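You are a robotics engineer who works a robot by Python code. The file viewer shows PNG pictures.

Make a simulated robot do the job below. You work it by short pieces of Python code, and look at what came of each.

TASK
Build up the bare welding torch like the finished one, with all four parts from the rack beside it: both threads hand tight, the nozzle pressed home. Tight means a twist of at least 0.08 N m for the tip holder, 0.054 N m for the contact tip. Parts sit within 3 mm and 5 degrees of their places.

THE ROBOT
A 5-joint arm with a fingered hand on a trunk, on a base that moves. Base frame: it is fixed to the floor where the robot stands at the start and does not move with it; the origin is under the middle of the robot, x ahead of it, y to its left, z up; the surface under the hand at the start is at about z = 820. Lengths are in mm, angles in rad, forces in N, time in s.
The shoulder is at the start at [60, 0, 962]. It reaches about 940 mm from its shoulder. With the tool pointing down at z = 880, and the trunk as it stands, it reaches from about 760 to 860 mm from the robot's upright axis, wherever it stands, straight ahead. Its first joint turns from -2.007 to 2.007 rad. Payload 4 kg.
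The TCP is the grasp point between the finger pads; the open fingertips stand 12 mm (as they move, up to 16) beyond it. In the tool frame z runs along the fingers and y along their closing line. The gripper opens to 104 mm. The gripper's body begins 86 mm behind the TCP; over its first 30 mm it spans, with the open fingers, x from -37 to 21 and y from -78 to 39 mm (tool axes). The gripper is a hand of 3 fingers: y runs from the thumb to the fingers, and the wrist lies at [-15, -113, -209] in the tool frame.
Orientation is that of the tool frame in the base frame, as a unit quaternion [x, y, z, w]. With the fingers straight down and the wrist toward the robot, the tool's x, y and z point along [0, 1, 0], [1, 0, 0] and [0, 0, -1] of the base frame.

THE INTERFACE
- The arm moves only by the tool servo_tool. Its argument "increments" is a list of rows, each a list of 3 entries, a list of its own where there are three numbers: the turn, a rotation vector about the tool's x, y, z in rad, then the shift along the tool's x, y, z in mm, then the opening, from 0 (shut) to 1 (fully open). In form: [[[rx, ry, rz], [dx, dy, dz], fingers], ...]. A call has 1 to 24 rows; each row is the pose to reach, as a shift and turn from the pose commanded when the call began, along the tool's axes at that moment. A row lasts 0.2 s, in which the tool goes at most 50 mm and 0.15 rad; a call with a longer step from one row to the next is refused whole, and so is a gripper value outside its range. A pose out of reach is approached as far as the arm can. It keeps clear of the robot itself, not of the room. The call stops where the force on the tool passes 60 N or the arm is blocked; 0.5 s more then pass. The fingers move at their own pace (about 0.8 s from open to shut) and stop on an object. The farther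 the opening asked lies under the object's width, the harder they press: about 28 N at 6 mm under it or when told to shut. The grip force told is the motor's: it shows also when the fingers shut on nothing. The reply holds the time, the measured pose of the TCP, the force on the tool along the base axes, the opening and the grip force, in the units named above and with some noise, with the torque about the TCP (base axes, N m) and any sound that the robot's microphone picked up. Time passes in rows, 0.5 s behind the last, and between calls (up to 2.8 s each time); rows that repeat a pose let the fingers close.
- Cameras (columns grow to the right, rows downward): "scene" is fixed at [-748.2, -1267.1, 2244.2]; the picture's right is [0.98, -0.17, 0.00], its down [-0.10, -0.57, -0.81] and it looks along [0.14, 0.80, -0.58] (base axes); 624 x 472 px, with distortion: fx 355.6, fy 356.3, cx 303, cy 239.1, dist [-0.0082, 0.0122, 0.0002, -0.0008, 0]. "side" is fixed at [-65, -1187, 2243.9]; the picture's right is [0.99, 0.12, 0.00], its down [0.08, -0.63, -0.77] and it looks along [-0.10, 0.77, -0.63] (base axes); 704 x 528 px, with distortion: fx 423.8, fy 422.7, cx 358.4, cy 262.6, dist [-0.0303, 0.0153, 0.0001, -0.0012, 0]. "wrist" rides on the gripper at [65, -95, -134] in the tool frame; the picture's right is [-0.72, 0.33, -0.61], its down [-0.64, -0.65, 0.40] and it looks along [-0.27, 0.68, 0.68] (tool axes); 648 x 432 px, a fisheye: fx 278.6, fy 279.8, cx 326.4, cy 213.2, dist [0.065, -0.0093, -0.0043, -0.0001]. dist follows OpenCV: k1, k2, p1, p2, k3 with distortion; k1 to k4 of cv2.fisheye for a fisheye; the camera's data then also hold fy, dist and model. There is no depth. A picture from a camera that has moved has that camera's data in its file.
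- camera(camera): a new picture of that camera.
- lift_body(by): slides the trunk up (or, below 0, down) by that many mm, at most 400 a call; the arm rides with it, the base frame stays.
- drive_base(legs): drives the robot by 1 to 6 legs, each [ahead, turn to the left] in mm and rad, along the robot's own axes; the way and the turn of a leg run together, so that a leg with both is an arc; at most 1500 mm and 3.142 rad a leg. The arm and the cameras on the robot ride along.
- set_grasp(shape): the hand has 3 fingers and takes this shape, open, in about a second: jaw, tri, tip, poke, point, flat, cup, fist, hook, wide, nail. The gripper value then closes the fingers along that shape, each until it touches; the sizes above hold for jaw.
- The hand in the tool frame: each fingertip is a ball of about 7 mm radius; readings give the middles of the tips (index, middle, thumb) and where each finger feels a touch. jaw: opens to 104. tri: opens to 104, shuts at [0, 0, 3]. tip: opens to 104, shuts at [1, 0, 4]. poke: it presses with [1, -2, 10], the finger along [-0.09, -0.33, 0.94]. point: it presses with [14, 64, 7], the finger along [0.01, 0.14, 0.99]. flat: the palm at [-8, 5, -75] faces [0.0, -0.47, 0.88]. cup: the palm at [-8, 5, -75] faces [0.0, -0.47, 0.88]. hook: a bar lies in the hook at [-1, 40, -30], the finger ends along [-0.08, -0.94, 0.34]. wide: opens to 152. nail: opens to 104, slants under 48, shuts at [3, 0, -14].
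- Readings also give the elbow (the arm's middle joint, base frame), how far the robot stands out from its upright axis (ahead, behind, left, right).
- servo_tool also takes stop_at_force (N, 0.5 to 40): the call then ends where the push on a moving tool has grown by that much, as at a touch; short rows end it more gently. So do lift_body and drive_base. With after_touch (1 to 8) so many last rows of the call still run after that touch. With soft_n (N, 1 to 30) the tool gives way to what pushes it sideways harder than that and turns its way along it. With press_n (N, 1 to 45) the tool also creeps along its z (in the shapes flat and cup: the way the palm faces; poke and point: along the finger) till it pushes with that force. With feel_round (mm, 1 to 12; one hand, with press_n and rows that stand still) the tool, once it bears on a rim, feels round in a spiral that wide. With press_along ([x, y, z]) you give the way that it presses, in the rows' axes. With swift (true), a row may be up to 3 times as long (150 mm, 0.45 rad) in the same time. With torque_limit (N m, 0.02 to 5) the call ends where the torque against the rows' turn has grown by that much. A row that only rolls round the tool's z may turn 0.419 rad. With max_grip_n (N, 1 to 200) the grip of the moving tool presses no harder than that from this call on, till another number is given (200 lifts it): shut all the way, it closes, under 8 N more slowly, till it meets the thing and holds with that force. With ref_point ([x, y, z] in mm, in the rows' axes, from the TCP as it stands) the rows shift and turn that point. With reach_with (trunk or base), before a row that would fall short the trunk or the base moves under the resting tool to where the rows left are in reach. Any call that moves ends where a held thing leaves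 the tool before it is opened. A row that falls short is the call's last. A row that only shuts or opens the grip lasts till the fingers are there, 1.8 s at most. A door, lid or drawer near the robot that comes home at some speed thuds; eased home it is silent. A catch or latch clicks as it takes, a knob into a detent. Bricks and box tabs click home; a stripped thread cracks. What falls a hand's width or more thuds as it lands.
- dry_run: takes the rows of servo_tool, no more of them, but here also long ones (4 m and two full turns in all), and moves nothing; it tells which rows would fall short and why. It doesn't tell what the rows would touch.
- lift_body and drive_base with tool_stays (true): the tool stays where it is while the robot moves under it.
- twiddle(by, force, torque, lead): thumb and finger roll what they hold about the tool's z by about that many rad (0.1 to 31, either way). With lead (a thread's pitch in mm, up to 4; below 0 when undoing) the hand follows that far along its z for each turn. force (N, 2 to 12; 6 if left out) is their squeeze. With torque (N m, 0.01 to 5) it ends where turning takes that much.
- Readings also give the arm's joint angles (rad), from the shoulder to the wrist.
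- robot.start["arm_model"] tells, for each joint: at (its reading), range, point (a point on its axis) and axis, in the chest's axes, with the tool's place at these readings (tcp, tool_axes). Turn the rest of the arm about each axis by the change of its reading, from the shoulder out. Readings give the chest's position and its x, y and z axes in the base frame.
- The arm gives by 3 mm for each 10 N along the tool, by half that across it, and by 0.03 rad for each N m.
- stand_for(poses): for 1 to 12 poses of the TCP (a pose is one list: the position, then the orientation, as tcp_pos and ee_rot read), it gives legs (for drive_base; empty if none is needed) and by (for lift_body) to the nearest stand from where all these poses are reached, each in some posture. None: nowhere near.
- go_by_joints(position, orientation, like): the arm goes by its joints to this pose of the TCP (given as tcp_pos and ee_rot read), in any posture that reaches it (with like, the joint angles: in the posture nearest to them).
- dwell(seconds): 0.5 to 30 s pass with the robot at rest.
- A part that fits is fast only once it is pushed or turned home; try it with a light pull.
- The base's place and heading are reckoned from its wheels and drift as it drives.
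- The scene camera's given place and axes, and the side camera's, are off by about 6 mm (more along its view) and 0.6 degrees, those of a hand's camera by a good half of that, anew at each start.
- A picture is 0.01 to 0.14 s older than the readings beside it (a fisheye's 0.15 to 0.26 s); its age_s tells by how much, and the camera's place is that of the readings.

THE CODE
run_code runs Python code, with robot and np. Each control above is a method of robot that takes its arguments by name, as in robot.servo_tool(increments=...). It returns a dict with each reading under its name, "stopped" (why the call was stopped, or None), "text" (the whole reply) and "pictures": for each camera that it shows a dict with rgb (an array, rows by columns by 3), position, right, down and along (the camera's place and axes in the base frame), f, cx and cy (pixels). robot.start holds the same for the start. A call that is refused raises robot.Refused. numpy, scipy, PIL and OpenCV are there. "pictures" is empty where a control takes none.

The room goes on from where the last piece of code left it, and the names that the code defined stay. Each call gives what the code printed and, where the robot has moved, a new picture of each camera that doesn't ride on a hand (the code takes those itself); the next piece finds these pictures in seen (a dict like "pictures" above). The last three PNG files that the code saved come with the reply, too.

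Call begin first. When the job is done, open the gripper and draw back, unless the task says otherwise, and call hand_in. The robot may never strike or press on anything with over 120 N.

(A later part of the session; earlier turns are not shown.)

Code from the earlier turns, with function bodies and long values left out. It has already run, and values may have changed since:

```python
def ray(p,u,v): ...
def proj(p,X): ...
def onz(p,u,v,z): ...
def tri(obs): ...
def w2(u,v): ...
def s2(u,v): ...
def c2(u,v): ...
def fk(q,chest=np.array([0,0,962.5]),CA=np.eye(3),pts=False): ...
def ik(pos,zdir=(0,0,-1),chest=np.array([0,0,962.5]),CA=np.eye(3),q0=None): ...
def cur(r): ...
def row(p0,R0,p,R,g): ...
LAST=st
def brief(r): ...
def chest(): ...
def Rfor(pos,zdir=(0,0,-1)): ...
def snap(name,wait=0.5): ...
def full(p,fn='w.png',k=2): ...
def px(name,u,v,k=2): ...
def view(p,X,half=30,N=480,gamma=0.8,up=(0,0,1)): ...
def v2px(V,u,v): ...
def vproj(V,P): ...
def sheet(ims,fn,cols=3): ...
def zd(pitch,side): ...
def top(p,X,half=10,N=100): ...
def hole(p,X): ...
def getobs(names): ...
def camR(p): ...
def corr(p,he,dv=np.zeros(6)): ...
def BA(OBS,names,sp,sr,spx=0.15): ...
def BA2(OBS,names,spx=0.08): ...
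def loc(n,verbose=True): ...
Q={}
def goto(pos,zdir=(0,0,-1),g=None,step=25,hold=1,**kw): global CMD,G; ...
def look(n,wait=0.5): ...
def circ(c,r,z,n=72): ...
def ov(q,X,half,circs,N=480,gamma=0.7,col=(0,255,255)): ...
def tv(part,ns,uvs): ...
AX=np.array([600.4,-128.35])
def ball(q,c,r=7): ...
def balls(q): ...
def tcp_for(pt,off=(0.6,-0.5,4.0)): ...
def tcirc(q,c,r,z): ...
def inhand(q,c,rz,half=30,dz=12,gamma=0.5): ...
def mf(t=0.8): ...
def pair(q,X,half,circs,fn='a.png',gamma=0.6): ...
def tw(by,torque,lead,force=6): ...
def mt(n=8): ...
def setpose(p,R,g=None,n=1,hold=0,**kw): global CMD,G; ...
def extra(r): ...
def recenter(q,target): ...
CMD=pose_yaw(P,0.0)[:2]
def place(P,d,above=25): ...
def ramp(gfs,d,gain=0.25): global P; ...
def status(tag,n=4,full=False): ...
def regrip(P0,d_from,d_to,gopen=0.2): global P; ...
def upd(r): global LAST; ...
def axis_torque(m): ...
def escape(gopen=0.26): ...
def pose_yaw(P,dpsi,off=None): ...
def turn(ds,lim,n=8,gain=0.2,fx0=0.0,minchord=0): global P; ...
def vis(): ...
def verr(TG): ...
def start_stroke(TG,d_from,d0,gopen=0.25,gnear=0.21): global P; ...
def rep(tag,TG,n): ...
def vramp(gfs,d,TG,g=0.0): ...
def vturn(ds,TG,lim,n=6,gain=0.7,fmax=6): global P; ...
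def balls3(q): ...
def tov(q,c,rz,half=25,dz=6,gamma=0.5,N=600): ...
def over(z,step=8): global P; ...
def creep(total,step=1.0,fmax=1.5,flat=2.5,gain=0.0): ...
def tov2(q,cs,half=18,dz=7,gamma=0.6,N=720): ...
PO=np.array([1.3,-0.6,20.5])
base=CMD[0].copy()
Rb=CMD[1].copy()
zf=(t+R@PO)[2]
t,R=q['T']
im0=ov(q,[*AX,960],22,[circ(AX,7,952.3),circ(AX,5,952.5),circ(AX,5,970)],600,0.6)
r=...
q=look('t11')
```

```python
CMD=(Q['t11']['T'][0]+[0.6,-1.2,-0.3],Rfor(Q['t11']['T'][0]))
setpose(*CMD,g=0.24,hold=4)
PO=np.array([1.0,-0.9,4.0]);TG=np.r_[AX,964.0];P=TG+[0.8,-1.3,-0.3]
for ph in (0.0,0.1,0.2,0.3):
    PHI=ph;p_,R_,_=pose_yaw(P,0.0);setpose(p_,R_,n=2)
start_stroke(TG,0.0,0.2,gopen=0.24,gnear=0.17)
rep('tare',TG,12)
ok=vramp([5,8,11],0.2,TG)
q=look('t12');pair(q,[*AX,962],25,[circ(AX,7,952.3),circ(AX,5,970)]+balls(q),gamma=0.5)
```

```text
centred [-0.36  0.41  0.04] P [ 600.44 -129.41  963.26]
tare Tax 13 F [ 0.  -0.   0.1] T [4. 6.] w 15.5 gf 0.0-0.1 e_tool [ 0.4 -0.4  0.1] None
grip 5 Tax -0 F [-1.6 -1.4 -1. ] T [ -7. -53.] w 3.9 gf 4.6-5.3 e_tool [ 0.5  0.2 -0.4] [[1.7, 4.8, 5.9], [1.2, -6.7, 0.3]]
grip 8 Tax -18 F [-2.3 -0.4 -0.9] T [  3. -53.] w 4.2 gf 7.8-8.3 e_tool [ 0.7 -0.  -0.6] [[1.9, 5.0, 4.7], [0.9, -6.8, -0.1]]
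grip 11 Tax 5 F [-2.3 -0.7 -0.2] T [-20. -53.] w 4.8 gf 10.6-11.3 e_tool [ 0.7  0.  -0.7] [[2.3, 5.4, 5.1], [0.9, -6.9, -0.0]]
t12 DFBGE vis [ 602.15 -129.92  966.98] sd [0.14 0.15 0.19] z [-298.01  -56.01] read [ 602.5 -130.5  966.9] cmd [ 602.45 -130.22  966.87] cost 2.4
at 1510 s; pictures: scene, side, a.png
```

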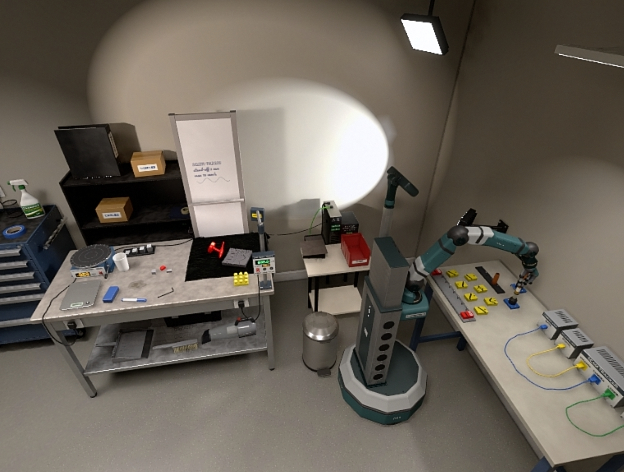

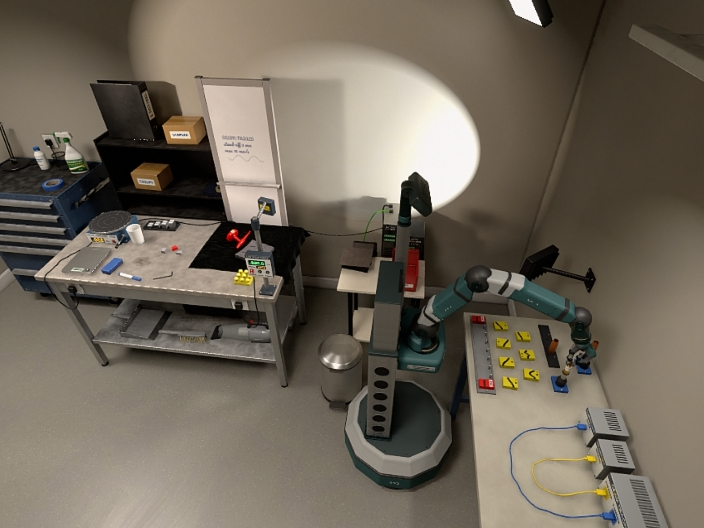

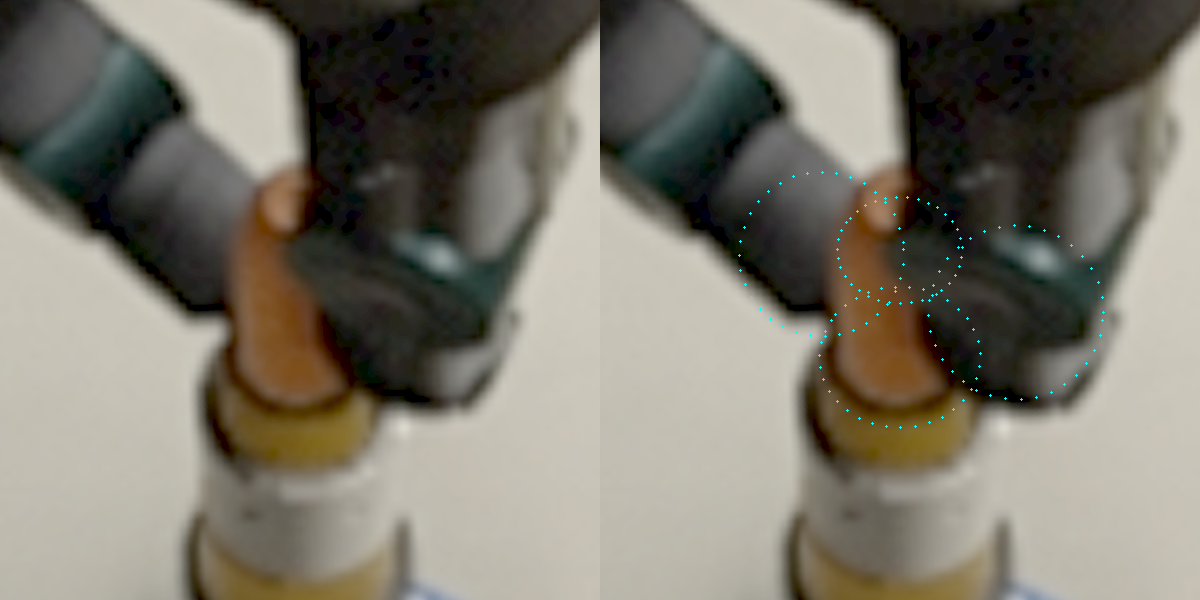

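```python
P=P+0.5*CMD[1][:,0]
ok=vramp([12],0.2,TG)
TL=[]
if ok: DL=vturn(np.arange(0.16,-0.33,-0.04),TG,72,n=8,gain=0.7,fmax=6.5)
```

```text
grip 12 Tax 5 F [-4.  -1.1 -0.2] T [-43. -83.] w 4.9 gf 11.8-12.0 e_tool [ 0.9  0.  -0.6] [[1.9, 5.0, 5.2], [0.9, -7.1, 0.0]]
d 0.16 Tax 12 F [-5.6 -0.5  0.2] T [-16. -69.] w 4.9 gf 11.6-12.2 e_tool [ 0.9  0.2 -0.5] [[2.9, 4.9, 5.1], [1.8, -7.1, -0.2]]
d 0.12 Tax 4 F [-7.1 -1.   0.3] T [-25. -48.] w 4.9 gf 11.5-12.4 e_tool [ 0.9  0.2 -0.8] [[3.0, 5.0, 5.2], [2.2, -7.0, 0.9]]
at 1522 s; pictures: scene, side
```

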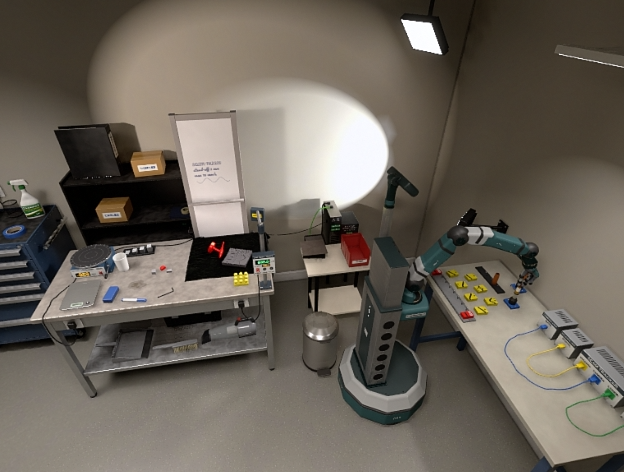

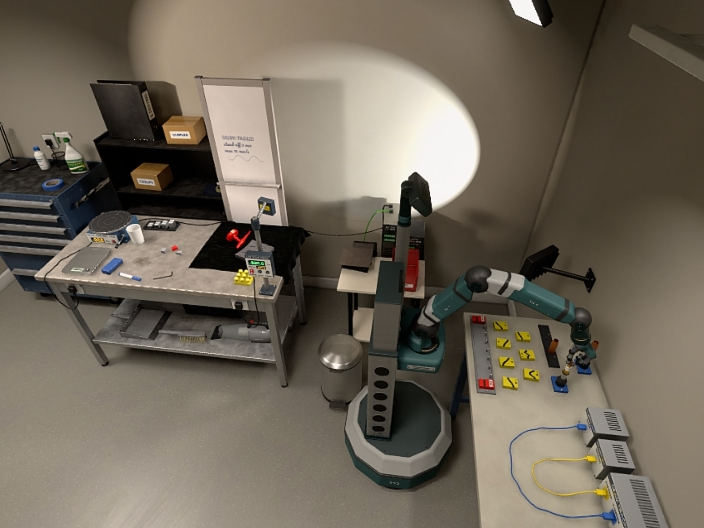

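```python
PO=np.array([0.2,-0.9,4.0]);TG=np.r_[AX,963.6];P=TG+[0.0,-1.0,-0.7];PHI=0.27
start_stroke(TG,DL,0.2,gopen=0.2,gnear=0.16)
def nramp(gfs,d,TG,gain=0.3):
    global P
    for gf in gfs:
        p_,R_,_=pose_yaw(P,d);r=setpose(p_,R_,g=0.0,hold=4,max_grip_n=gf);ta,m,e=rep('grip %g'%gf,TG,3)
        if np.linalg.norm(m[:3])>6: return False
        P=P+np.clip(gain*m[:3],-0.8,0.8)
    return True
ok=nramp([4,7,10,12,12],0.2,TG)
if ok: DL=vturn(np.arange(0.16,-0.33,-0.04),TG,72,n=8,gain=0.0,fmax=6.0)
```

```text
centred [-0.14 -0.48 -0.15] P [ 600.16 -129.49  963.18]
grip 4 Tax -4 F [-0.8 -0.6  0.2] T [  7. -33.] w 6.1 gf 3.2-4.2 e_tool [-0.2  0.9  0.2] [[1.3, 4.9, 6.0], [0.1, -5.8, 2.0]]
grip 7 Tax -11 F [-0.5 -0.3 -0.7] T [  7. -33.] w 4.2 gf 6.6-7.0 e_tool [-0.3  0.8  0.3] [[-0.0, 5.0, 6.0], [0.0, -5.8, 1.5]]
grip 10 Tax 25 F [-0.9 -0.  -0. ] T [-10. -57.] w 4.6 gf 4.1-10.1 e_tool [-0.3  0.6  0.1] [[0.4, 5.1, 5.1], [0.2, -6.0, 1.6]]
grip 12 Tax 10 F [ 0.2  0.4 -0.2] T [ 10. -63.] w 3.9 gf 9.3-11.7 e_tool [0.6 0.6 0.1] [[1.1, 4.8, 5.1], [0.5, -6.2, 2.0]]
grip 12 Tax 14 F [ 0.4  0.7 -0.2] T [ 13. -63.] w 5.2 gf 11.4-12.0 e_tool [ 0.6  0.4 -0.1] [[0.7, 5.2, 4.9], [1.6, -6.1, 1.8]]
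d 0.16 Tax 5 F [ 0.1 -0.3 -0. ] T [  6. -40.] w 4.8 gf 5.4-12.1 e_tool [0.3 0.5 0.1] [[0.9, 5.0, 5.1], [1.0, -6.5, 1.8]]
d 0.12 Tax 10 F [-1.1 -0.4  0.1] T [  0. -55.] w 5.5 gf 10.9-12.4 e_tool [0.1 0.4 0.1] [[1.1, 4.8, 5.1], [0.8, -6.2, 2.0]]
d 0.08 Tax -2 F [-1.2 -0.4  0.2] T [-14. -42.] w 5.9 gf 11.6-12.6 e_tool [ 0.2  0.4 -0.3] [[1.2, 5.0, 5.0], [0.1, -6.1, 1.8]]
d 0.04 Tax 7 F [ 0.6 -0.7  0.1] T [-11. -49.] w 6.1 gf 11.7-12.3 e_tool [ 0.2  0.5 -0.3] [[0.9, 4.9, 5.1], [0.0, -6.0, 1.8]]
d -0.00 Tax 6 F [-1.2 -1.5  0.3] T [-25. -48.] w 5.7 gf 11.9-12.5 e_tool [-0.3  0.7  0.2] [[1.0, 4.8, 5.0], [0.1, -6.1, 1.9]]
d -0.04 Tax 52 F [ 0.3 -0.9  0.3] T [-11. -40.] w 5.7 gf 11.6-12.6 e_tool [ 0.2  0.7 -0.1] [[0.7, 5.1, 5.2], [0.8, -5.8, 2.1]]
d -0.08 Tax 51 F [ 0.1 -1.4  0.3] T [ -5. -72.] w 5.8 gf 11.5-12.5 e_tool [ 0.3  0.5 -0.4] [[1.1, 4.7, 5.2], [0.1, -6.2, 2.0]]
d -0.12 Tax 56 F [-1.4 -3.1  0.3] T [ -9. -66.] w 5.2 gf 11.5-12.3 e_tool [ 0.2  0.2 -0.3] [[1.1, 5.1, 5.0], [0.9, -5.9, 2.2]]
d -0.16 Tax 60 F [-3.1 -3.1  0.5] T [-31. -58.] w 5.1 gf 11.6-12.4 e_tool [-0.1  0.5 -0.2] [[-0.4, 5.2, 4.8], [1.0, -5.9, 1.9]]
d -0.20 Tax 70 F [-3.5 -3.2  0.7] T [-26. -69.] w 5.1 gf 11.5-12.5 e_tool [-0.1  0.5 -0.2] [[0.1, 4.9, 5.1], [1.1, -6.1, 2.0]]
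d -0.24 Tax 65 F [-1.2 -1.1  0.2] T [-24. -70.] w 4.8 gf 11.5-12.3 e_tool [ 0.4  0.6 -0.2] [[1.0, 4.9, 5.1], [1.1, -6.0, 1.9]]
d -0.28 Tax 42 F [-0.9 -0.6  0.1] T [-21. -76.] w 5.0 gf 11.3-12.3 e_tool [ 0.6  0.6 -0. ] [[1.1, 4.9, 5.1], [1.0, -6.0, 2.2]]
d -0.32 Tax 50 F [-1.5 -0.7  0.1] T [-38. -61.] w 5.0 gf 11.8-12.3 e_tool [ 0.   0.6 -0.2] [[1.0, 5.2, 4.7], [1.2, -5.9, 2.0]]
at 1605 s; pictures: scene, side
```

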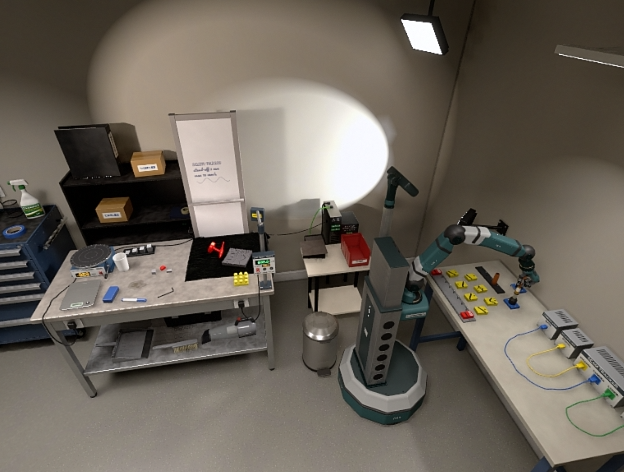

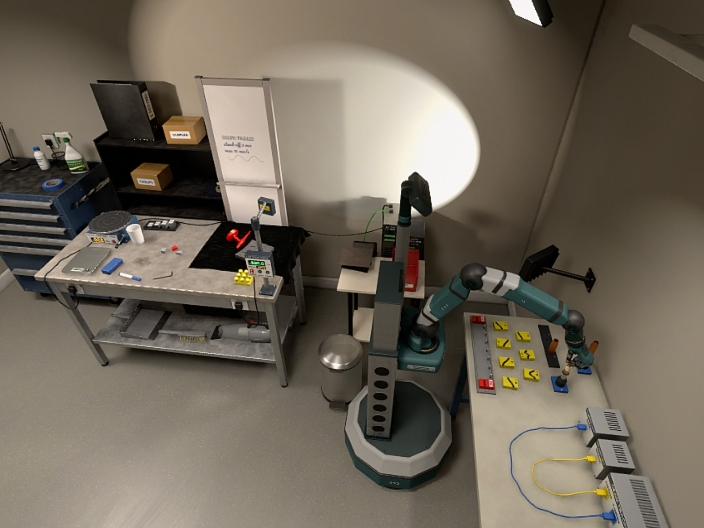

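```python
P=TG+[-0.3,-1.2,-0.6]
start_stroke(TG,DL,0.15,gopen=0.2,gnear=0.16)
rep('tare',TG,60)
ok=nramp([4,7,10,12,13.5,13.5],0.15,TG)
if ok: DL=vturn(np.arange(0.11,-0.30,-0.04),TG,80,n=10,gain=0.0,fmax=6.0)
```

```text
centred [-0.19 -0.18 -0.23] P [ 600.81 -129.24  963.47]
tare Tax -6 F [0. 0. 0.] T [ 1. -0.] w 15.2 gf 0.0-0.2 e_tool [-0.2 -0.1  0.3] None
grip 4 Tax 9 F [-0.4 -0.1  0.3] T [  3. -23.] w 9.4 gf 3.7-4.4 e_tool [-0.1 -0.1  0.1] [[-0.1, 3.6, 4.9], [-0.0, -6.9, 0.7]]
grip 7 Tax 16 F [-0.3 -0.3 -0. ] T [-10. -60.] w 8.5 gf 6.3-7.1 e_tool [-0.2 -0.1  0. ] [[-0.2, 4.2, 5.2], [0.2, -7.4, 1.2]]
grip 10 Tax 3 F [-0.3 -0.5  0.1] T [ 13. -43.] w 7.3 gf 10.0-10.3 e_tool [-0.2 -0.2  0.2] [[-0.1, 3.6, 5.1], [0.1, -6.9, 0.6]]
grip 12 Tax 19 F [-0.4  0.1  0.1] T [ 17. -70.] w 6.2 gf 11.7-12.1 e_tool [-0.4 -0.2  0.5] [[0.0, 3.8, 4.8], [0.5, -6.9, 1.1]]
grip 13.5 Tax 9 F [-0.4  0.3 -0.2] T [  3. -47.] w 6.9 gf 13.4-13.8 e_tool [-0.3 -0.4  0.3] [[1.0, 4.1, 5.0], [0.0, -7.1, 1.4]]
grip 13.5 Tax -8 F [-0.6  0.3 -0.3] T [  3. -70.] w 6.9 gf 13.2-13.5 e_tool [-0.3 -0.4  0.3] [[1.0, 3.9, 5.0], [0.2, -7.2, 0.8]]
d 0.11 Tax 15 F [ 0.8 -0.6 -0.2] T [  7. -43.] w 6.3 gf 13.2-13.8 e_tool [-0.1 -0.3  0.3] [[1.1, 4.0, 5.2], [-0.0, -7.3, 0.8]]
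d 0.07 Tax 14 F [ 0.2 -0.4 -0.1] T [ -4. -48.] w 6.2 gf 11.8-12.4 e_tool [-0.3 -0.3  0.4] [[0.9, 3.9, 4.9], [-0.1, -6.9, 1.1]]
d 0.03 Tax 14 F [-0.1 -0.8  0.1] T [ -3. -45.] w 6.4 gf 8.2-8.7 e_tool [-0.3 -0.1  0.3] [[1.0, 4.2, 5.2], [-0.1, -6.9, 1.3]]
d -0.01 Tax -1 F [-0.8 -0.7  0.2] T [ -9. -38.] w 8.8 gf 5.8-6.7 e_tool [-0.5 -0.5  0.2] [[1.1, 4.0, 5.2], [-0.0, -7.0, 1.1]]
d -0.05 Tax 14 F [-0.4 -0.7 -0.2] T [-16. -39.] w 6.8 gf 6.7-14.0 e_tool [-0.1  0.   0.4] [[1.0, 3.9, 5.2], [0.0, -7.1, 1.2]]
d -0.09 Tax 13 F [-1. -1.  0.] T [-25. -47.] w 6.5 gf 7.4-13.5 e_tool [-0.5 -0.5  0.3] [[0.9, 3.8, 5.1], [0.8, -7.1, 1.5]]
d -0.13 Tax 26 F [ 0.4 -0.8  0.2] T [-23. -45.] w 6.5 gf 13.2-14.1 e_tool [-0.3 -0.5 -0. ] [[0.9, 4.2, 5.2], [0.9, -6.9, 2.1]]
d -0.17 Tax 24 F [-0.8 -0.8  0.1] T [-36. -57.] w 6.4 gf 13.0-13.9 e_tool [-0.4 -0.2  0. ] [[0.8, 4.0, 5.2], [1.2, -7.0, 1.0]]
d -0.21 Tax 45 F [-1.3 -1.   0.1] T [-22. -71.] w 7.3 gf 13.1-13.8 e_tool [-0.8 -0.1 -0.1] [[0.1, 3.8, 5.0], [0.2, -7.0, 1.0]]
d -0.25 Tax 35 F [ 1.  -1.   0.2] T [-20. -75.] w 6.3 gf 13.0-13.8 e_tool [-0.5 -0.2 -0.1] [[-0.1, 3.9, 5.4], [0.3, -6.7, 1.0]]
d -0.29 Tax 52 F [ 1.4 -1.9  0.6] T [-16. -68.] w 6.3 gf 13.2-14.2 e_tool [-0.8 -0.3  0.1] [[-0.1, 4.2, 5.2], [-0.0, -6.9, 1.1]]
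at 1724 s; pictures: scene, side
```

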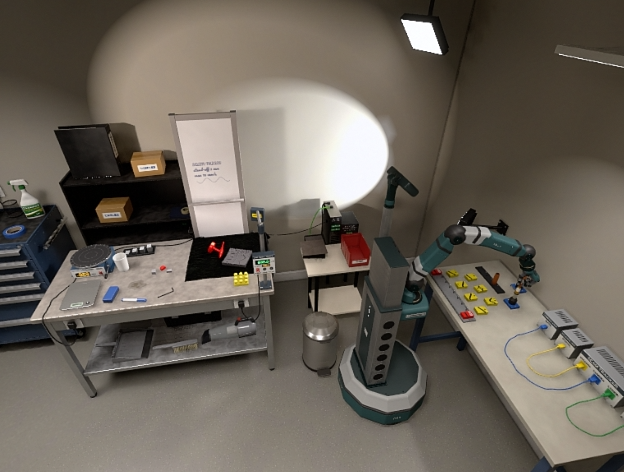

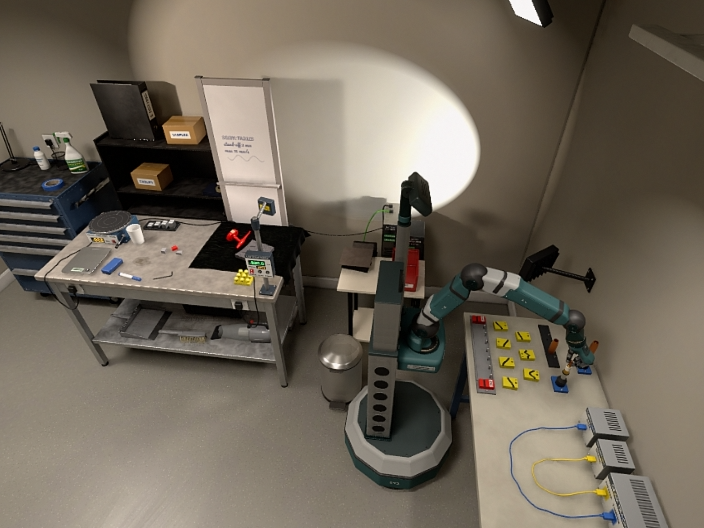

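```python
def quick(d,n=3,k=10):
    p_,R_,_=pose_yaw(P,d);r=setpose(p_,R_,n=n)
    S=[(r['wrist_torque'][2],r['gripper_force'],r['width'])];F=[]
    for i in range(k):
        r=upd(robot.dwell(seconds=0.5));S.append((r['wrist_torque'][2],r['gripper_force'],r['width']));F.append(r['mean force'])
    S=np.array(S);F=np.mean(F,0);e=verr(TG);c=np.cross(CMD[1]@PO+e,F)[2]
    print('d %.2f'%d,'Tax %.0f'%(S[:,0].mean()*1000-c),(S[:,0]*1000).astype(int),'gf',S[:,1].round(0).astype(int),'w',S[0,2],S[-1,2],'F',(CMD[1].T@F).round(1),'e',(CMD[1].T@e).round(1))
    return S[:,0].mean()*1000-c,F
start_stroke(TG,DL,0.1,gopen=0.2,gnear=0.16)
ok=nramp([5,9,12,12],0.1,TG)
if ok:
    for d in (-0.02,-0.12,-0.22):
        ta,F=quick(d);DL=d
        if np.linalg.norm(F)>5.5 or ta>80: break
```

```text
centred [ 0.13 -0.02  0.21] P [ 600.16 -129.87  962.65]
grip 5 Tax -8 F [-0.4  0.1  0.1] T [-20. -23.] w 7.2 gf 4.8-5.4 e_tool [ 0.  -0.3 -0.5] [[1.0, 3.9, 5.0], [0.1, -7.1, 1.1]]
grip 9 Tax -21 F [-0.4  0.5 -0.1] T [ -7. -53.] w 5.7 gf 9.1-9.2 e_tool [-0.  -0.4 -0.4] [[1.0, 3.9, 6.2], [-0.1, -7.1, 1.2]]
grip 12 Tax -4 F [-0.2 -0.1 -1.1] T [  0. -37.] w 3.4 gf 5.3-5.7 e_tool [ 0.5 -0.4  0. ] [[0.8, 3.8, 6.1], [1.2, -6.9, 2.0]]
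grip 12 Tax 3 F [-0.2 -0.1 -0.9] T [-33. -37.] w 3.4 gf 5.4-5.9 e_tool [ 0.5 -0.4 -0. ] [[1.0, 4.1, 6.0], [0.8, -7.3, 2.3]]
d -0.02 Tax -1 [-10  40  30  10 -20   0 -20 -10 -20   0   0] gf [ 7  8 10 11 12 12 12 12 13 12 12] w 4.8 4.9 F [-0.  -0.9  0.2] e [ 0.6 -0.9 -0.3]
d -0.12 Tax 25 [ 40  30  20 -20  30  10  30  20  40  30  50] gf [12 12 12 12 12 12 12 13 12 12 12] w 5.0 5.6 F [ 0.2 -1.   0.4] e [ 0.4 -0.3 -0.1]
d -0.22 Tax 53 [70 30 40 40 70 60 90  0 60 70 40] gf [12 12 12 12 12 12 12 12 12 12 12] w 5.7 5.1 F [ 1.2 -1.2  0.3] e [ 0.5 -0.4 -0.2]
at 1761 s; pictures: scene, side
```

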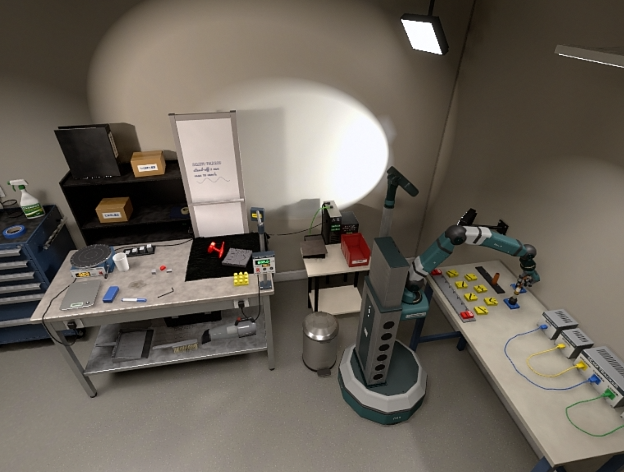

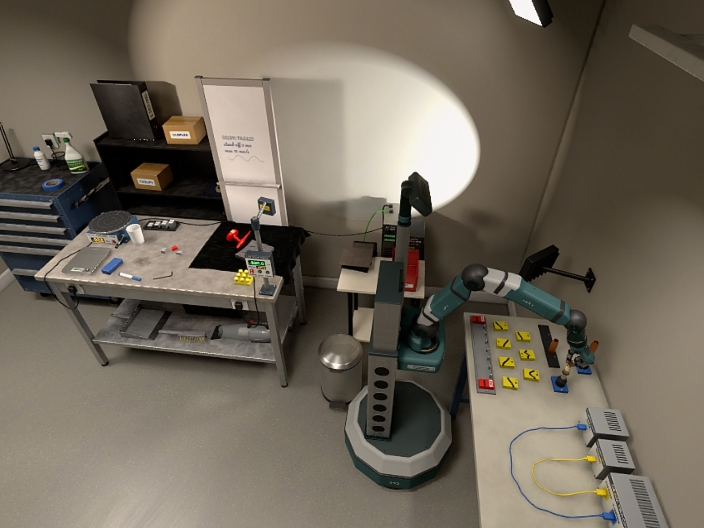

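```python
for d in (-0.30,-0.38):
    ta,F=quick(d,k=14);DL=d
    if np.linalg.norm(F)>5.5 or ta>72: break
d_top=DL
for dd in (0.06,0.12,0.18,0.24):
    ta,F=quick(d_top+dd,k=12);DL=d_top+dd
    if np.linalg.norm(F)>5.5 or ta<-15: break
```

```text
d -0.30 Tax 62 [80 70 60 50 50 80 50 30 80 50 50 70 80 80 60] gf [12 12 12 12 12 12 12 12 12 12 12 12 12 12 12] w 5.0 5.0 F [ 0.2 -1.3  0.5] e [ 0.4 -0.5 -0.5]
d -0.38 Tax 41 [30 40 40 10 90 50 70 40 60 30 50 40 20 50 30] gf [12 12 12 12 12 12 12 12 12 12 12 12 12 12 12] w 4.9 4.9 F [ 0.4 -1.9  0.2] e [ 0.9 -0.6 -0.4]
d -0.32 Tax 24 [10 20 10 30 40 30 50 50 20 20  0 30 30] gf [12 12 12 12 12 12 12 12 12 12 11 12 12] w 4.9 4.9 F [-0.6 -1.2  0.3] e [ 0.3 -0.5 -0.3]
d -0.26 Tax 26 [60 20 30 30 30 10 40  0 40  0 30 30 30] gf [12 12 12 12 12 12 12 12 12 12 12 12 12] w 4.9 4.9 F [ 0.1 -1.5 -0.4] e [ 0.3 -0.6 -0.4]
d -0.20 Tax 24 [ 20  40   0   0  20  40  10  60  60  20 -10  20  20] gf [12 12 12 12 12 12 12 12 12 12 12 12 12] w 5.2 5.2 F [ 0.8 -0.7  0. ] e [ 0.7 -0.7 -0.6]
d -0.14 Tax 6 [  0  30  20 -30  20  50   0  10 -10  20  10 -10   0] gf [12 12 12 12 12 12 12 12 12 12 12 12 12] w 5.3 5.0 F [-0.  -2.4  0.7] e [ 0.7 -0.8 -0.6]
at 1805 s; pictures: scene, side
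```

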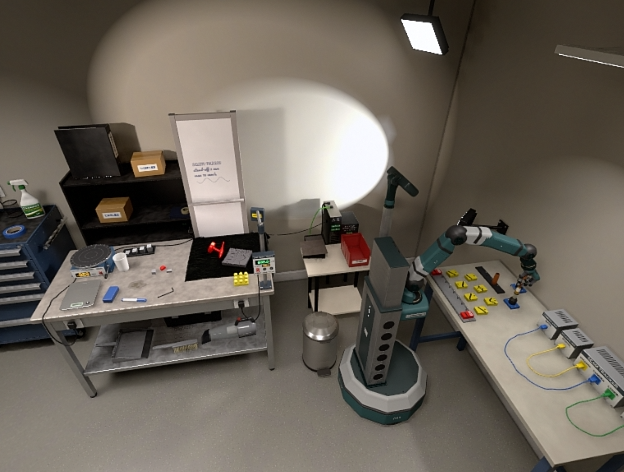

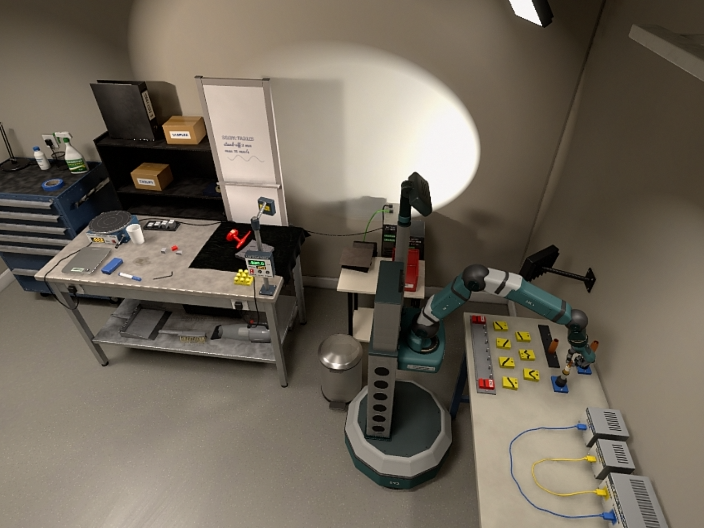

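```python
start_stroke(TG,DL,0.25,gopen=0.2,gnear=0.16)
ok=nramp([5,9,12,13.5,14.5,14.5],0.25,TG)
if ok:
    for d in (0.15,0.05,-0.03,-0.10,-0.16,-0.22,-0.28,-0.34):
        ta,F=quick(d,k=9);DL=d
        if np.linalg.norm(F)>5.5 or ta>76: break
    rep('hold',TG,20)
```

```text
centred [-0.11 -0.6  -0.76] P [ 600.32 -129.84  963.18]
grip 5 Tax 9 F [-0.4  1.  -0.1] T [  0. -23.] w 3.9 gf 4.5-5.3 e_tool [ 0.3 -0.5 -0.6] [[0.9, 4.1, 6.1], [-0.1, -6.9, 2.1]]
grip 9 Tax 15 F [-0.7  0.6 -0.1] T [ -7. -60.] w 4.6 gf 9.0-9.6 e_tool [ 0.3 -0.8 -0.8] [[0.9, 3.7, 4.6], [-0.0, -7.2, 2.4]]
grip 12 Tax 17 F [-2.4 -0.3  0.5] T [ -3. -73.] w 3.8 gf 11.9-12.4 e_tool [ 0.3 -0.7 -0.6] [[1.8, 4.7, 6.4], [0.3, -6.8, 2.0]]
grip 13.5 Tax 24 F [-1.1  0.1  0.1] T [ -3. -70.] w 2.7 gf 13.4-13.6 e_tool [ 0.2 -0.8 -0.5] [[0.8, 4.2, 5.7], [1.1, -7.9, 2.3]]
grip 14.5 Tax -2 F [-2.   0.1  0.4] T [  0. -73.] w 3.0 gf 14.4-14.7 e_tool [ 0.3 -0.9 -0.6] [[1.2, 3.9, 5.8], [1.0, -7.8, 1.9]]
grip 14.5 Tax 26 F [ 1.1 -0.3  0.1] T [ 20. -80.] w 2.5 gf 14.5-14.7 e_tool [ 1.1 -1.1 -0.3] [[0.8, 3.7, 5.8], [1.0, -7.8, 2.2]]
d 0.15 Tax 9 [ 30   0   0   0 -40  20  20  10   0  20] gf [7 7 7 6 6 6 6 6 7 7] w 2.8 2.6 F [ 1.3 -0.4  0.1] e [ 1.  -0.7  0.3]
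d 0.05 Tax 16 [ 20  10  20  30  10 -10   0  30   0   0] gf [7 7 6 6 6 6 6 7 6 6] w 2.4 3.1 F [ 1.7  0.2 -0. ] e [ 1.5 -1.1 -0.2]
d -0.03 Tax 20 [ 40  20  30  10   0  10  30  30  30 -20] gf [7 6 6 7 7 6 6 6 6 6] w 2.9 3.3 F [ 0.9 -0.7  0.3] e [ 1.2 -1.1  0.1]
d -0.10 Tax 27 [40 30 20 50 40 30 30 20 20 10] gf [ 8 10 11 13 14 14 14 14 14 14] w 3.3 3.1 F [-0.2 -0.7  0.2] e [ 1.2 -1.3 -0.4]
d -0.16 Tax 38 [ 0 30 30 40 30 90 60 70 30 60] gf [15 15 14 14 14 14 15 15 15 15] w 3.1 3.1 F [-1.5 -0.6  0.1] e [ 1.2 -1.3 -0.4]
d -0.22 Tax 32 [60 40 30 20 30 20 70 40 50 40] gf [14 15 14 14 15 15 14 15 14 15] w 3.1 3.1 F [-2.3 -0.7  0. ] e [ 1.4 -1.1  0.1]
d -0.28 Tax 39 [ 50  70  10  20  10 120  30  10 -30   0] gf [14 15 14 14 15 14 14 15 14 15] w 3.9 2.8 F [ 2.3 -0.1  0.5] e [-2.4 -2.3  0.1]
d -0.34 Tax 30 [-80 -10  10 -40 -10 -20 -50 -50 -40 -30] gf [14 15 15 14 14 14 14 14 15 14] w 0.0 0.2 F [13.6  1.5  1.1] e [-3.3 -2.6  1.1]
hold Tax 31 F [14.6  1.9  1. ] T [-16. -24.] w 0.2 gf 14.1-15.0 e_tool [-3.3 -2.6  1.1] None
at 1886 s; pictures: scene, side
```

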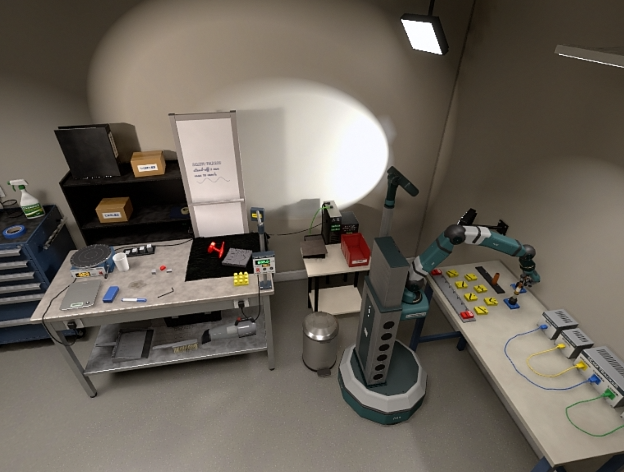

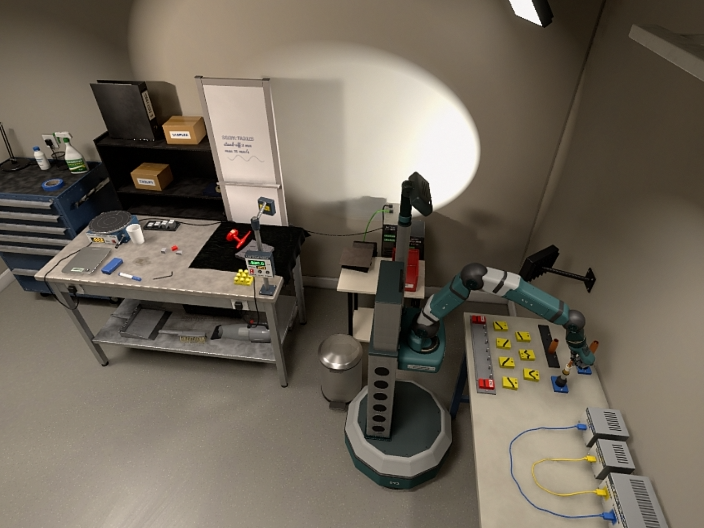

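```python
for i in range(4):
    m=mt(1);print(m[:3])
    if np.linalg.norm(m[:3])<1.0: break
    setpose(CMD[0]+np.clip(0.5*m[:3],-5,5),CMD[1],n=2)
r=setpose(CMD[0]+[0,0,30],CMD[1],n=7,hold=1,stop_at_force=5);brief(r)
q=look('t13');pair(q,[*AX,962],35,[circ(AX,7,952.3),circ(AX,5,970)],gamma=0.5)
```

```text
[ 9.85 10.16  0.77]
[1.5  0.6  0.16]
STOP stopped in row 2: the held thing left the tool; the commanded pose is now the measured one
[-0.05 -0.33  0.12]
{'stopped': None, 'tcp_pos': [608.1, -126.9, 995.8], 'ee_rot': [0.88, 0.448, 0.006, -0.156], 'contact_force': [-0.4, 0.3, 0.1], 'wrist_torque': [0.03, -0.03, 0.01], 'width': 0.0, 'gripper_force': 14.2, 'fingertips': [[3.6, 5.9, 3.9], [-7.9, -3.6, -58.3], [9.0, -0.8, 0.4]]}
t13 DFB vis [ 607.56 -127.56  997.56] sd [0.19 0.19 0.26] z [-130.13  280.1 ] read [ 607.7 -127.3  997.2] cmd [ 606.6 -126.7  997.1] cost 1.7
at 1892 s; pictures: scene, side, a.png
```

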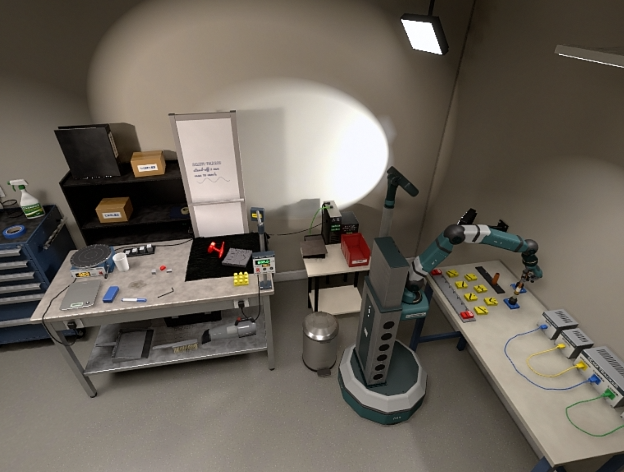

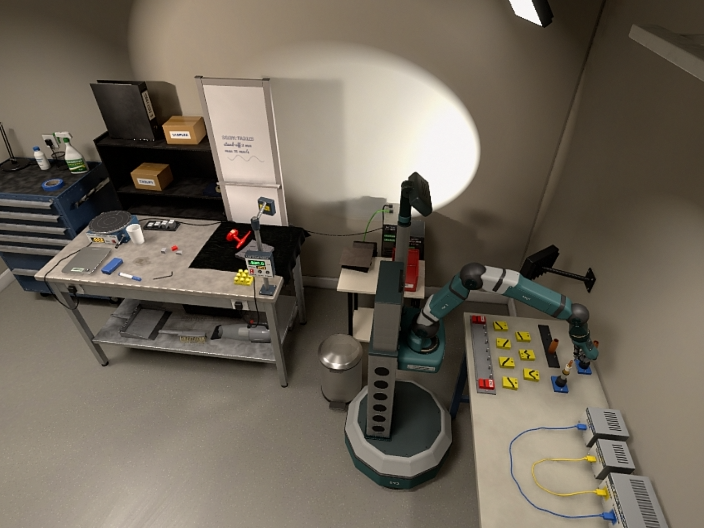

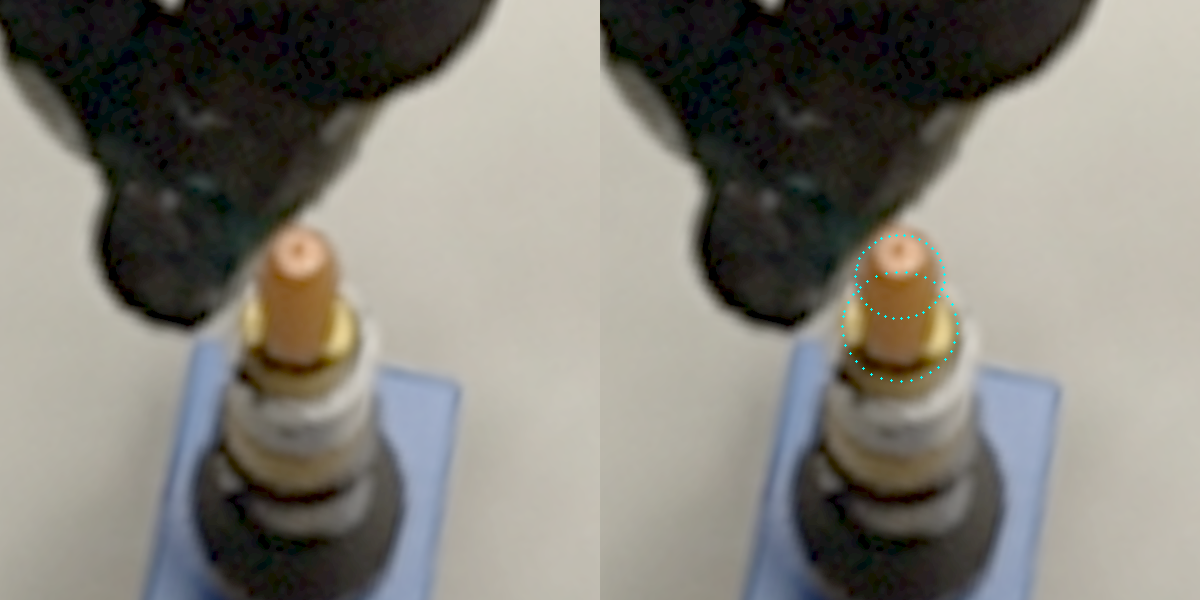

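```python
r=setpose(CMD[0]+[0,0,6],CMD[1],g=0.22,n=2,hold=6,max_grip_n=12)
PHI=0.0;PO=np.array([0.6,-0.7,4.0]);TG=np.r_[AX,963.5];P=TG.copy()
r=place(P,0.0,above=36);brief(r)
start_stroke(TG,0.0,0.0,gopen=0.2,gnear=0.16)
r=tw(2.5,0.03,0.3,force=10)
print(verr(TG))
```

```text
{'stopped': None, 'tcp_pos': [601.7, -130.0, 967.0], 'ee_rot': [0.792, 0.61, -0.002, 0.0], 'contact_force': [0.1, 0.4, 0.3], 'wrist_torque': [-0.02, 0.0, 0.0], 'width': 22.5, 'gripper_force': 0.0, 'fingertips': [[-0.4, 17.5, 4.4], [-8.9, -3.9, -46.7], [-0.4, -20.4, 3.1]]}
centred [-0.22  0.07 -0.31] P [ 599.51 -128.02  963.96]
clock: 1909.3
tcp_pos: [600.5, -128.6, 967.0]
contact_force: [0.4, 0.1, -0.5]
mean force: [-0.61, -0.56, 0.11]
wrist_torque: [0.02, 0.0, -0.04]
width: 12.9
gripper_force: 0.1
fingertips: [[1.6, 13.1, 4.6], [-8.9, -3.0, -50.2], [1.0, -15.5, 2.7]]
fingers rolled: 0.419
strokes: 1
stopped: the twist at the wrist rose to the torque asked for
stopped: the twist at the wrist rose to the torque asked for
[ 0.26 -0.52  0.03]
at 1909 s; pictures: scene, side
```

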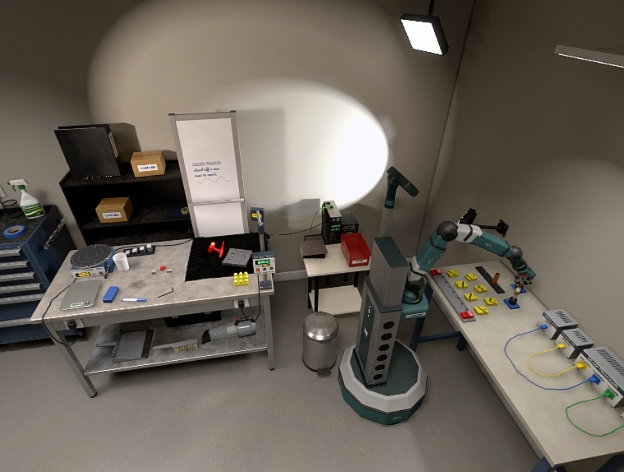

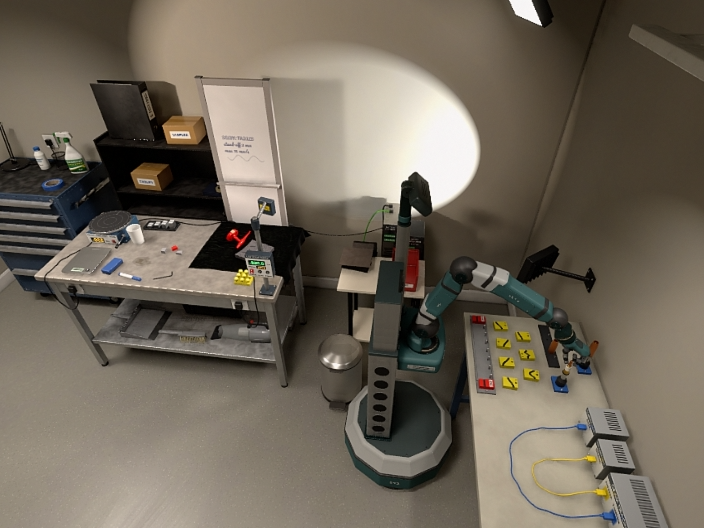

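```python
r=tw(1.5,0.045,0.1,force=12)
print(verr(TG))
```

```text
clock: 1922.5
tcp_pos: [600.2, -128.6, 966.7]
contact_force: [-2.0, -0.2, -0.5]
mean force: [-0.94, -0.32, -0.03]
wrist_torque: [0.0, 0.02, -0.01]
width: 5.5
gripper_force: 12.2
fingertips: [[1.6, 8.9, 4.2], [-8.6, -3.4, -58.9], [0.4, -11.5, 2.8]]
touch: [[0.9, 3.9, 3.7], -, [0.9, -5.5, 2.7]]
fingers rolled: 0.681
strokes: 2
stopped: the wrist has no room to roll
stopped: the wrist has no room to roll
[ 0.43 -0.59  0.41]
at 1923 s; pictures: scene, side
```

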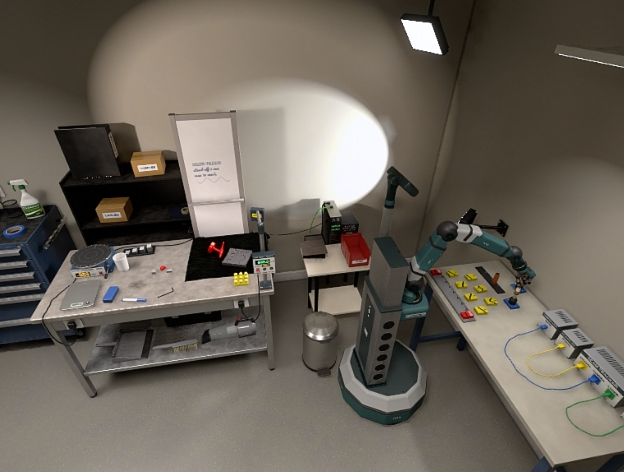

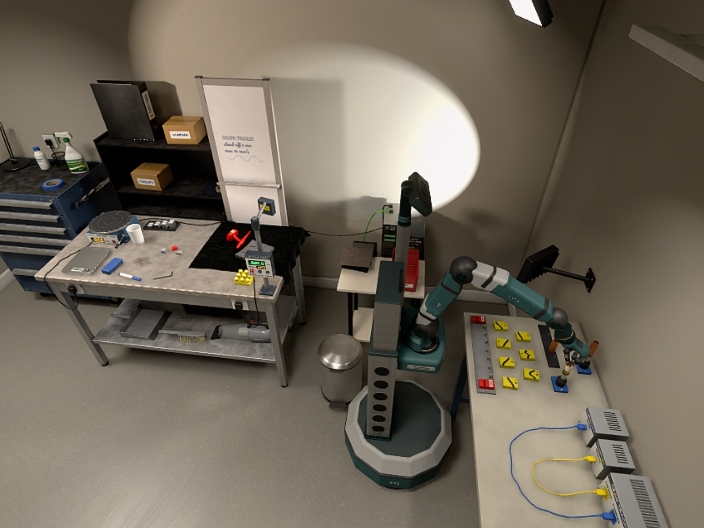

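```python
t,R=vis()['T'];CMD=(t+[0,0,0],Rfor(t));setpose(*CMD,g=0.22,hold=5,max_grip_n=12)
PO=np.array([0.3,-0.7,4.0]);TG=np.r_[AX,963.4];P=TG.copy()
for ph in (0.0,0.1,0.2,0.27):
    PHI=ph;p_,R_,_=pose_yaw(P,0.0);setpose(p_,R_,n=2)
DL=0.0
def stroke(d0,gf,goal,dmin=-0.36,step=0.06):
    global DL,P
    start_stroke(TG,DL,d0,gopen=0.2,gnear=0.16);DL=d0
    if not nramp([4,8,gf-1.5,gf],d0,TG): return None
    best=0
    while DL-step>=dmin-1e-6:
        for i in range(5):
            if LAST['gripper_force']>gf-1.5: break
            setpose(*CMD,hold=2,max_grip_n=gf);upd(robot.dwell(seconds=1.5))
        DL-=step;p_,R_,_=pose_yaw(P,DL);r=setpose(p_,R_,n=2);ta,m,e=rep('d %.2f'%DL,TG,7)
        if np.linalg.norm(m[:3])>5.5 or abs(e@CMD[1][:,0])>1.3: print('abort');break
        if ta>goal-3:
            ta,m,e=rep('  hold',TG,24);best=max(best,ta)
            if ta>goal: break
    return best
b=stroke(0.28,12,65);print('best',b)
setpose(*CMD,g=0.2,hold=4)
```

```text
centred [ 0.32  0.09 -0.17] P [ 600.32 -127.96  962.86]
grip 4 Tax -14 F [-0.6 -0.2 -0.5] T [-20.  -3.] w 7.2 gf 3.9-4.3 e_tool [ 0.3 -0.2 -0.3] [[1.6, 4.0, 5.1], [-0.2, -6.7, 1.4]]
grip 8 Tax -1 F [-0.4 -0.2 -0.3] T [-10. -57.] w 5.4 gf 7.9-8.1 e_tool [ 0.3 -0.2 -0.2] [[0.5, 4.2, 5.1], [0.1, -7.0, 2.2]]
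grip 10.5 Tax -18 F [-0.5 -0.5  0.1] T [ 13. -57.] w 6.6 gf 10.2-10.9 e_tool [ 0.1 -0.3 -0.5] [[1.0, 4.4, 5.2], [-0.0, -7.0, 0.9]]
grip 12 Tax 3 F [-0.3 -0.8  0.5] T [ -3. -83.] w 5.7 gf 11.7-12.2 e_tool [ 0.  -0.1 -0.3] [[1.2, 3.8, 5.1], [-0.1, -7.2, 1.2]]
d 0.22 Tax -1 F [ 1.2  0.1 -0.2] T [ -9. -84.] w 5.7 gf 11.4-12.3 e_tool [ 0.1  0.1 -0.3] [[1.3, 4.8, 4.8], [-0.2, -7.2, 0.9]]
d 0.16 Tax 12 F [ 1.1 -0.  -0.2] T [ -1. -80.] w 5.8 gf 11.6-12.5 e_tool [-0.   0.1 -0.5] [[1.0, 5.0, 5.0], [-1.0, -7.1, 1.1]]
d 0.10 Tax 3 F [-0.7 -0.3 -0.1] T [-17. -74.] w 5.5 gf 11.6-12.2 e_tool [-0.   0.2 -0. ] [[1.7, 4.9, 5.2], [0.9, -7.1, 1.0]]
d 0.04 Tax 55 F [ 0.4 -0.3  0. ] T [ -4. -73.] w 5.6 gf 11.8-12.6 e_tool [-0.  -0.4 -0.4] [[-0.1, 5.3, 4.9], [-0.2, -7.1, 1.2]]
d -0.02 Tax 53 F [ 0.1 -0.7 -0.2] T [  6. -70.] w 5.6 gf 11.9-12.3 e_tool [ 0.  -0.1 -0.3] [[1.2, 4.0, 4.9], [-0.1, -7.1, 0.8]]
d -0.08 Tax 44 F [-0.3 -1.2  0.4] T [-20. -81.] w 5.0 gf 11.6-12.2 e_tool [ 0.3 -0.1  0.1] [[1.1, 4.6, 5.5], [1.2, -7.2, 0.9]]
d -0.14 Tax 41 F [ 0.3 -0.9  0.3] T [-13. -81.] w 4.7 gf 11.6-12.2 e_tool [ 0.4  0.  -0.1] [[1.1, 4.9, 6.0], [1.1, -7.1, 0.9]]
d -0.20 Tax 43 F [-0.4 -3.1  0.8] T [-13. -66.] w 5.9 gf 11.8-12.4 e_tool [ 0.3 -0.4  0. ] [[1.1, 4.1, 5.1], [-0.1, -6.8, 2.0]]
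d -0.26 Tax 35 F [ 0.5 -1.7  0.7] T [ -4. -69.] w 6.2 gf 11.9-12.4 e_tool [ 0.4 -0.3  0.1] [[0.9, 3.7, 5.1], [0.1, -7.0, 0.9]]
d -0.32 Tax 59 F [-0.2 -1.9  0.6] T [-13. -43.] w 6.3 gf 11.6-12.4 e_tool [ 0.5 -0.3 -0.2] [[1.1, 3.8, 5.1], [-0.2, -6.9, 1.7]]
best 0
at 1991 s; pictures: scene, side
```

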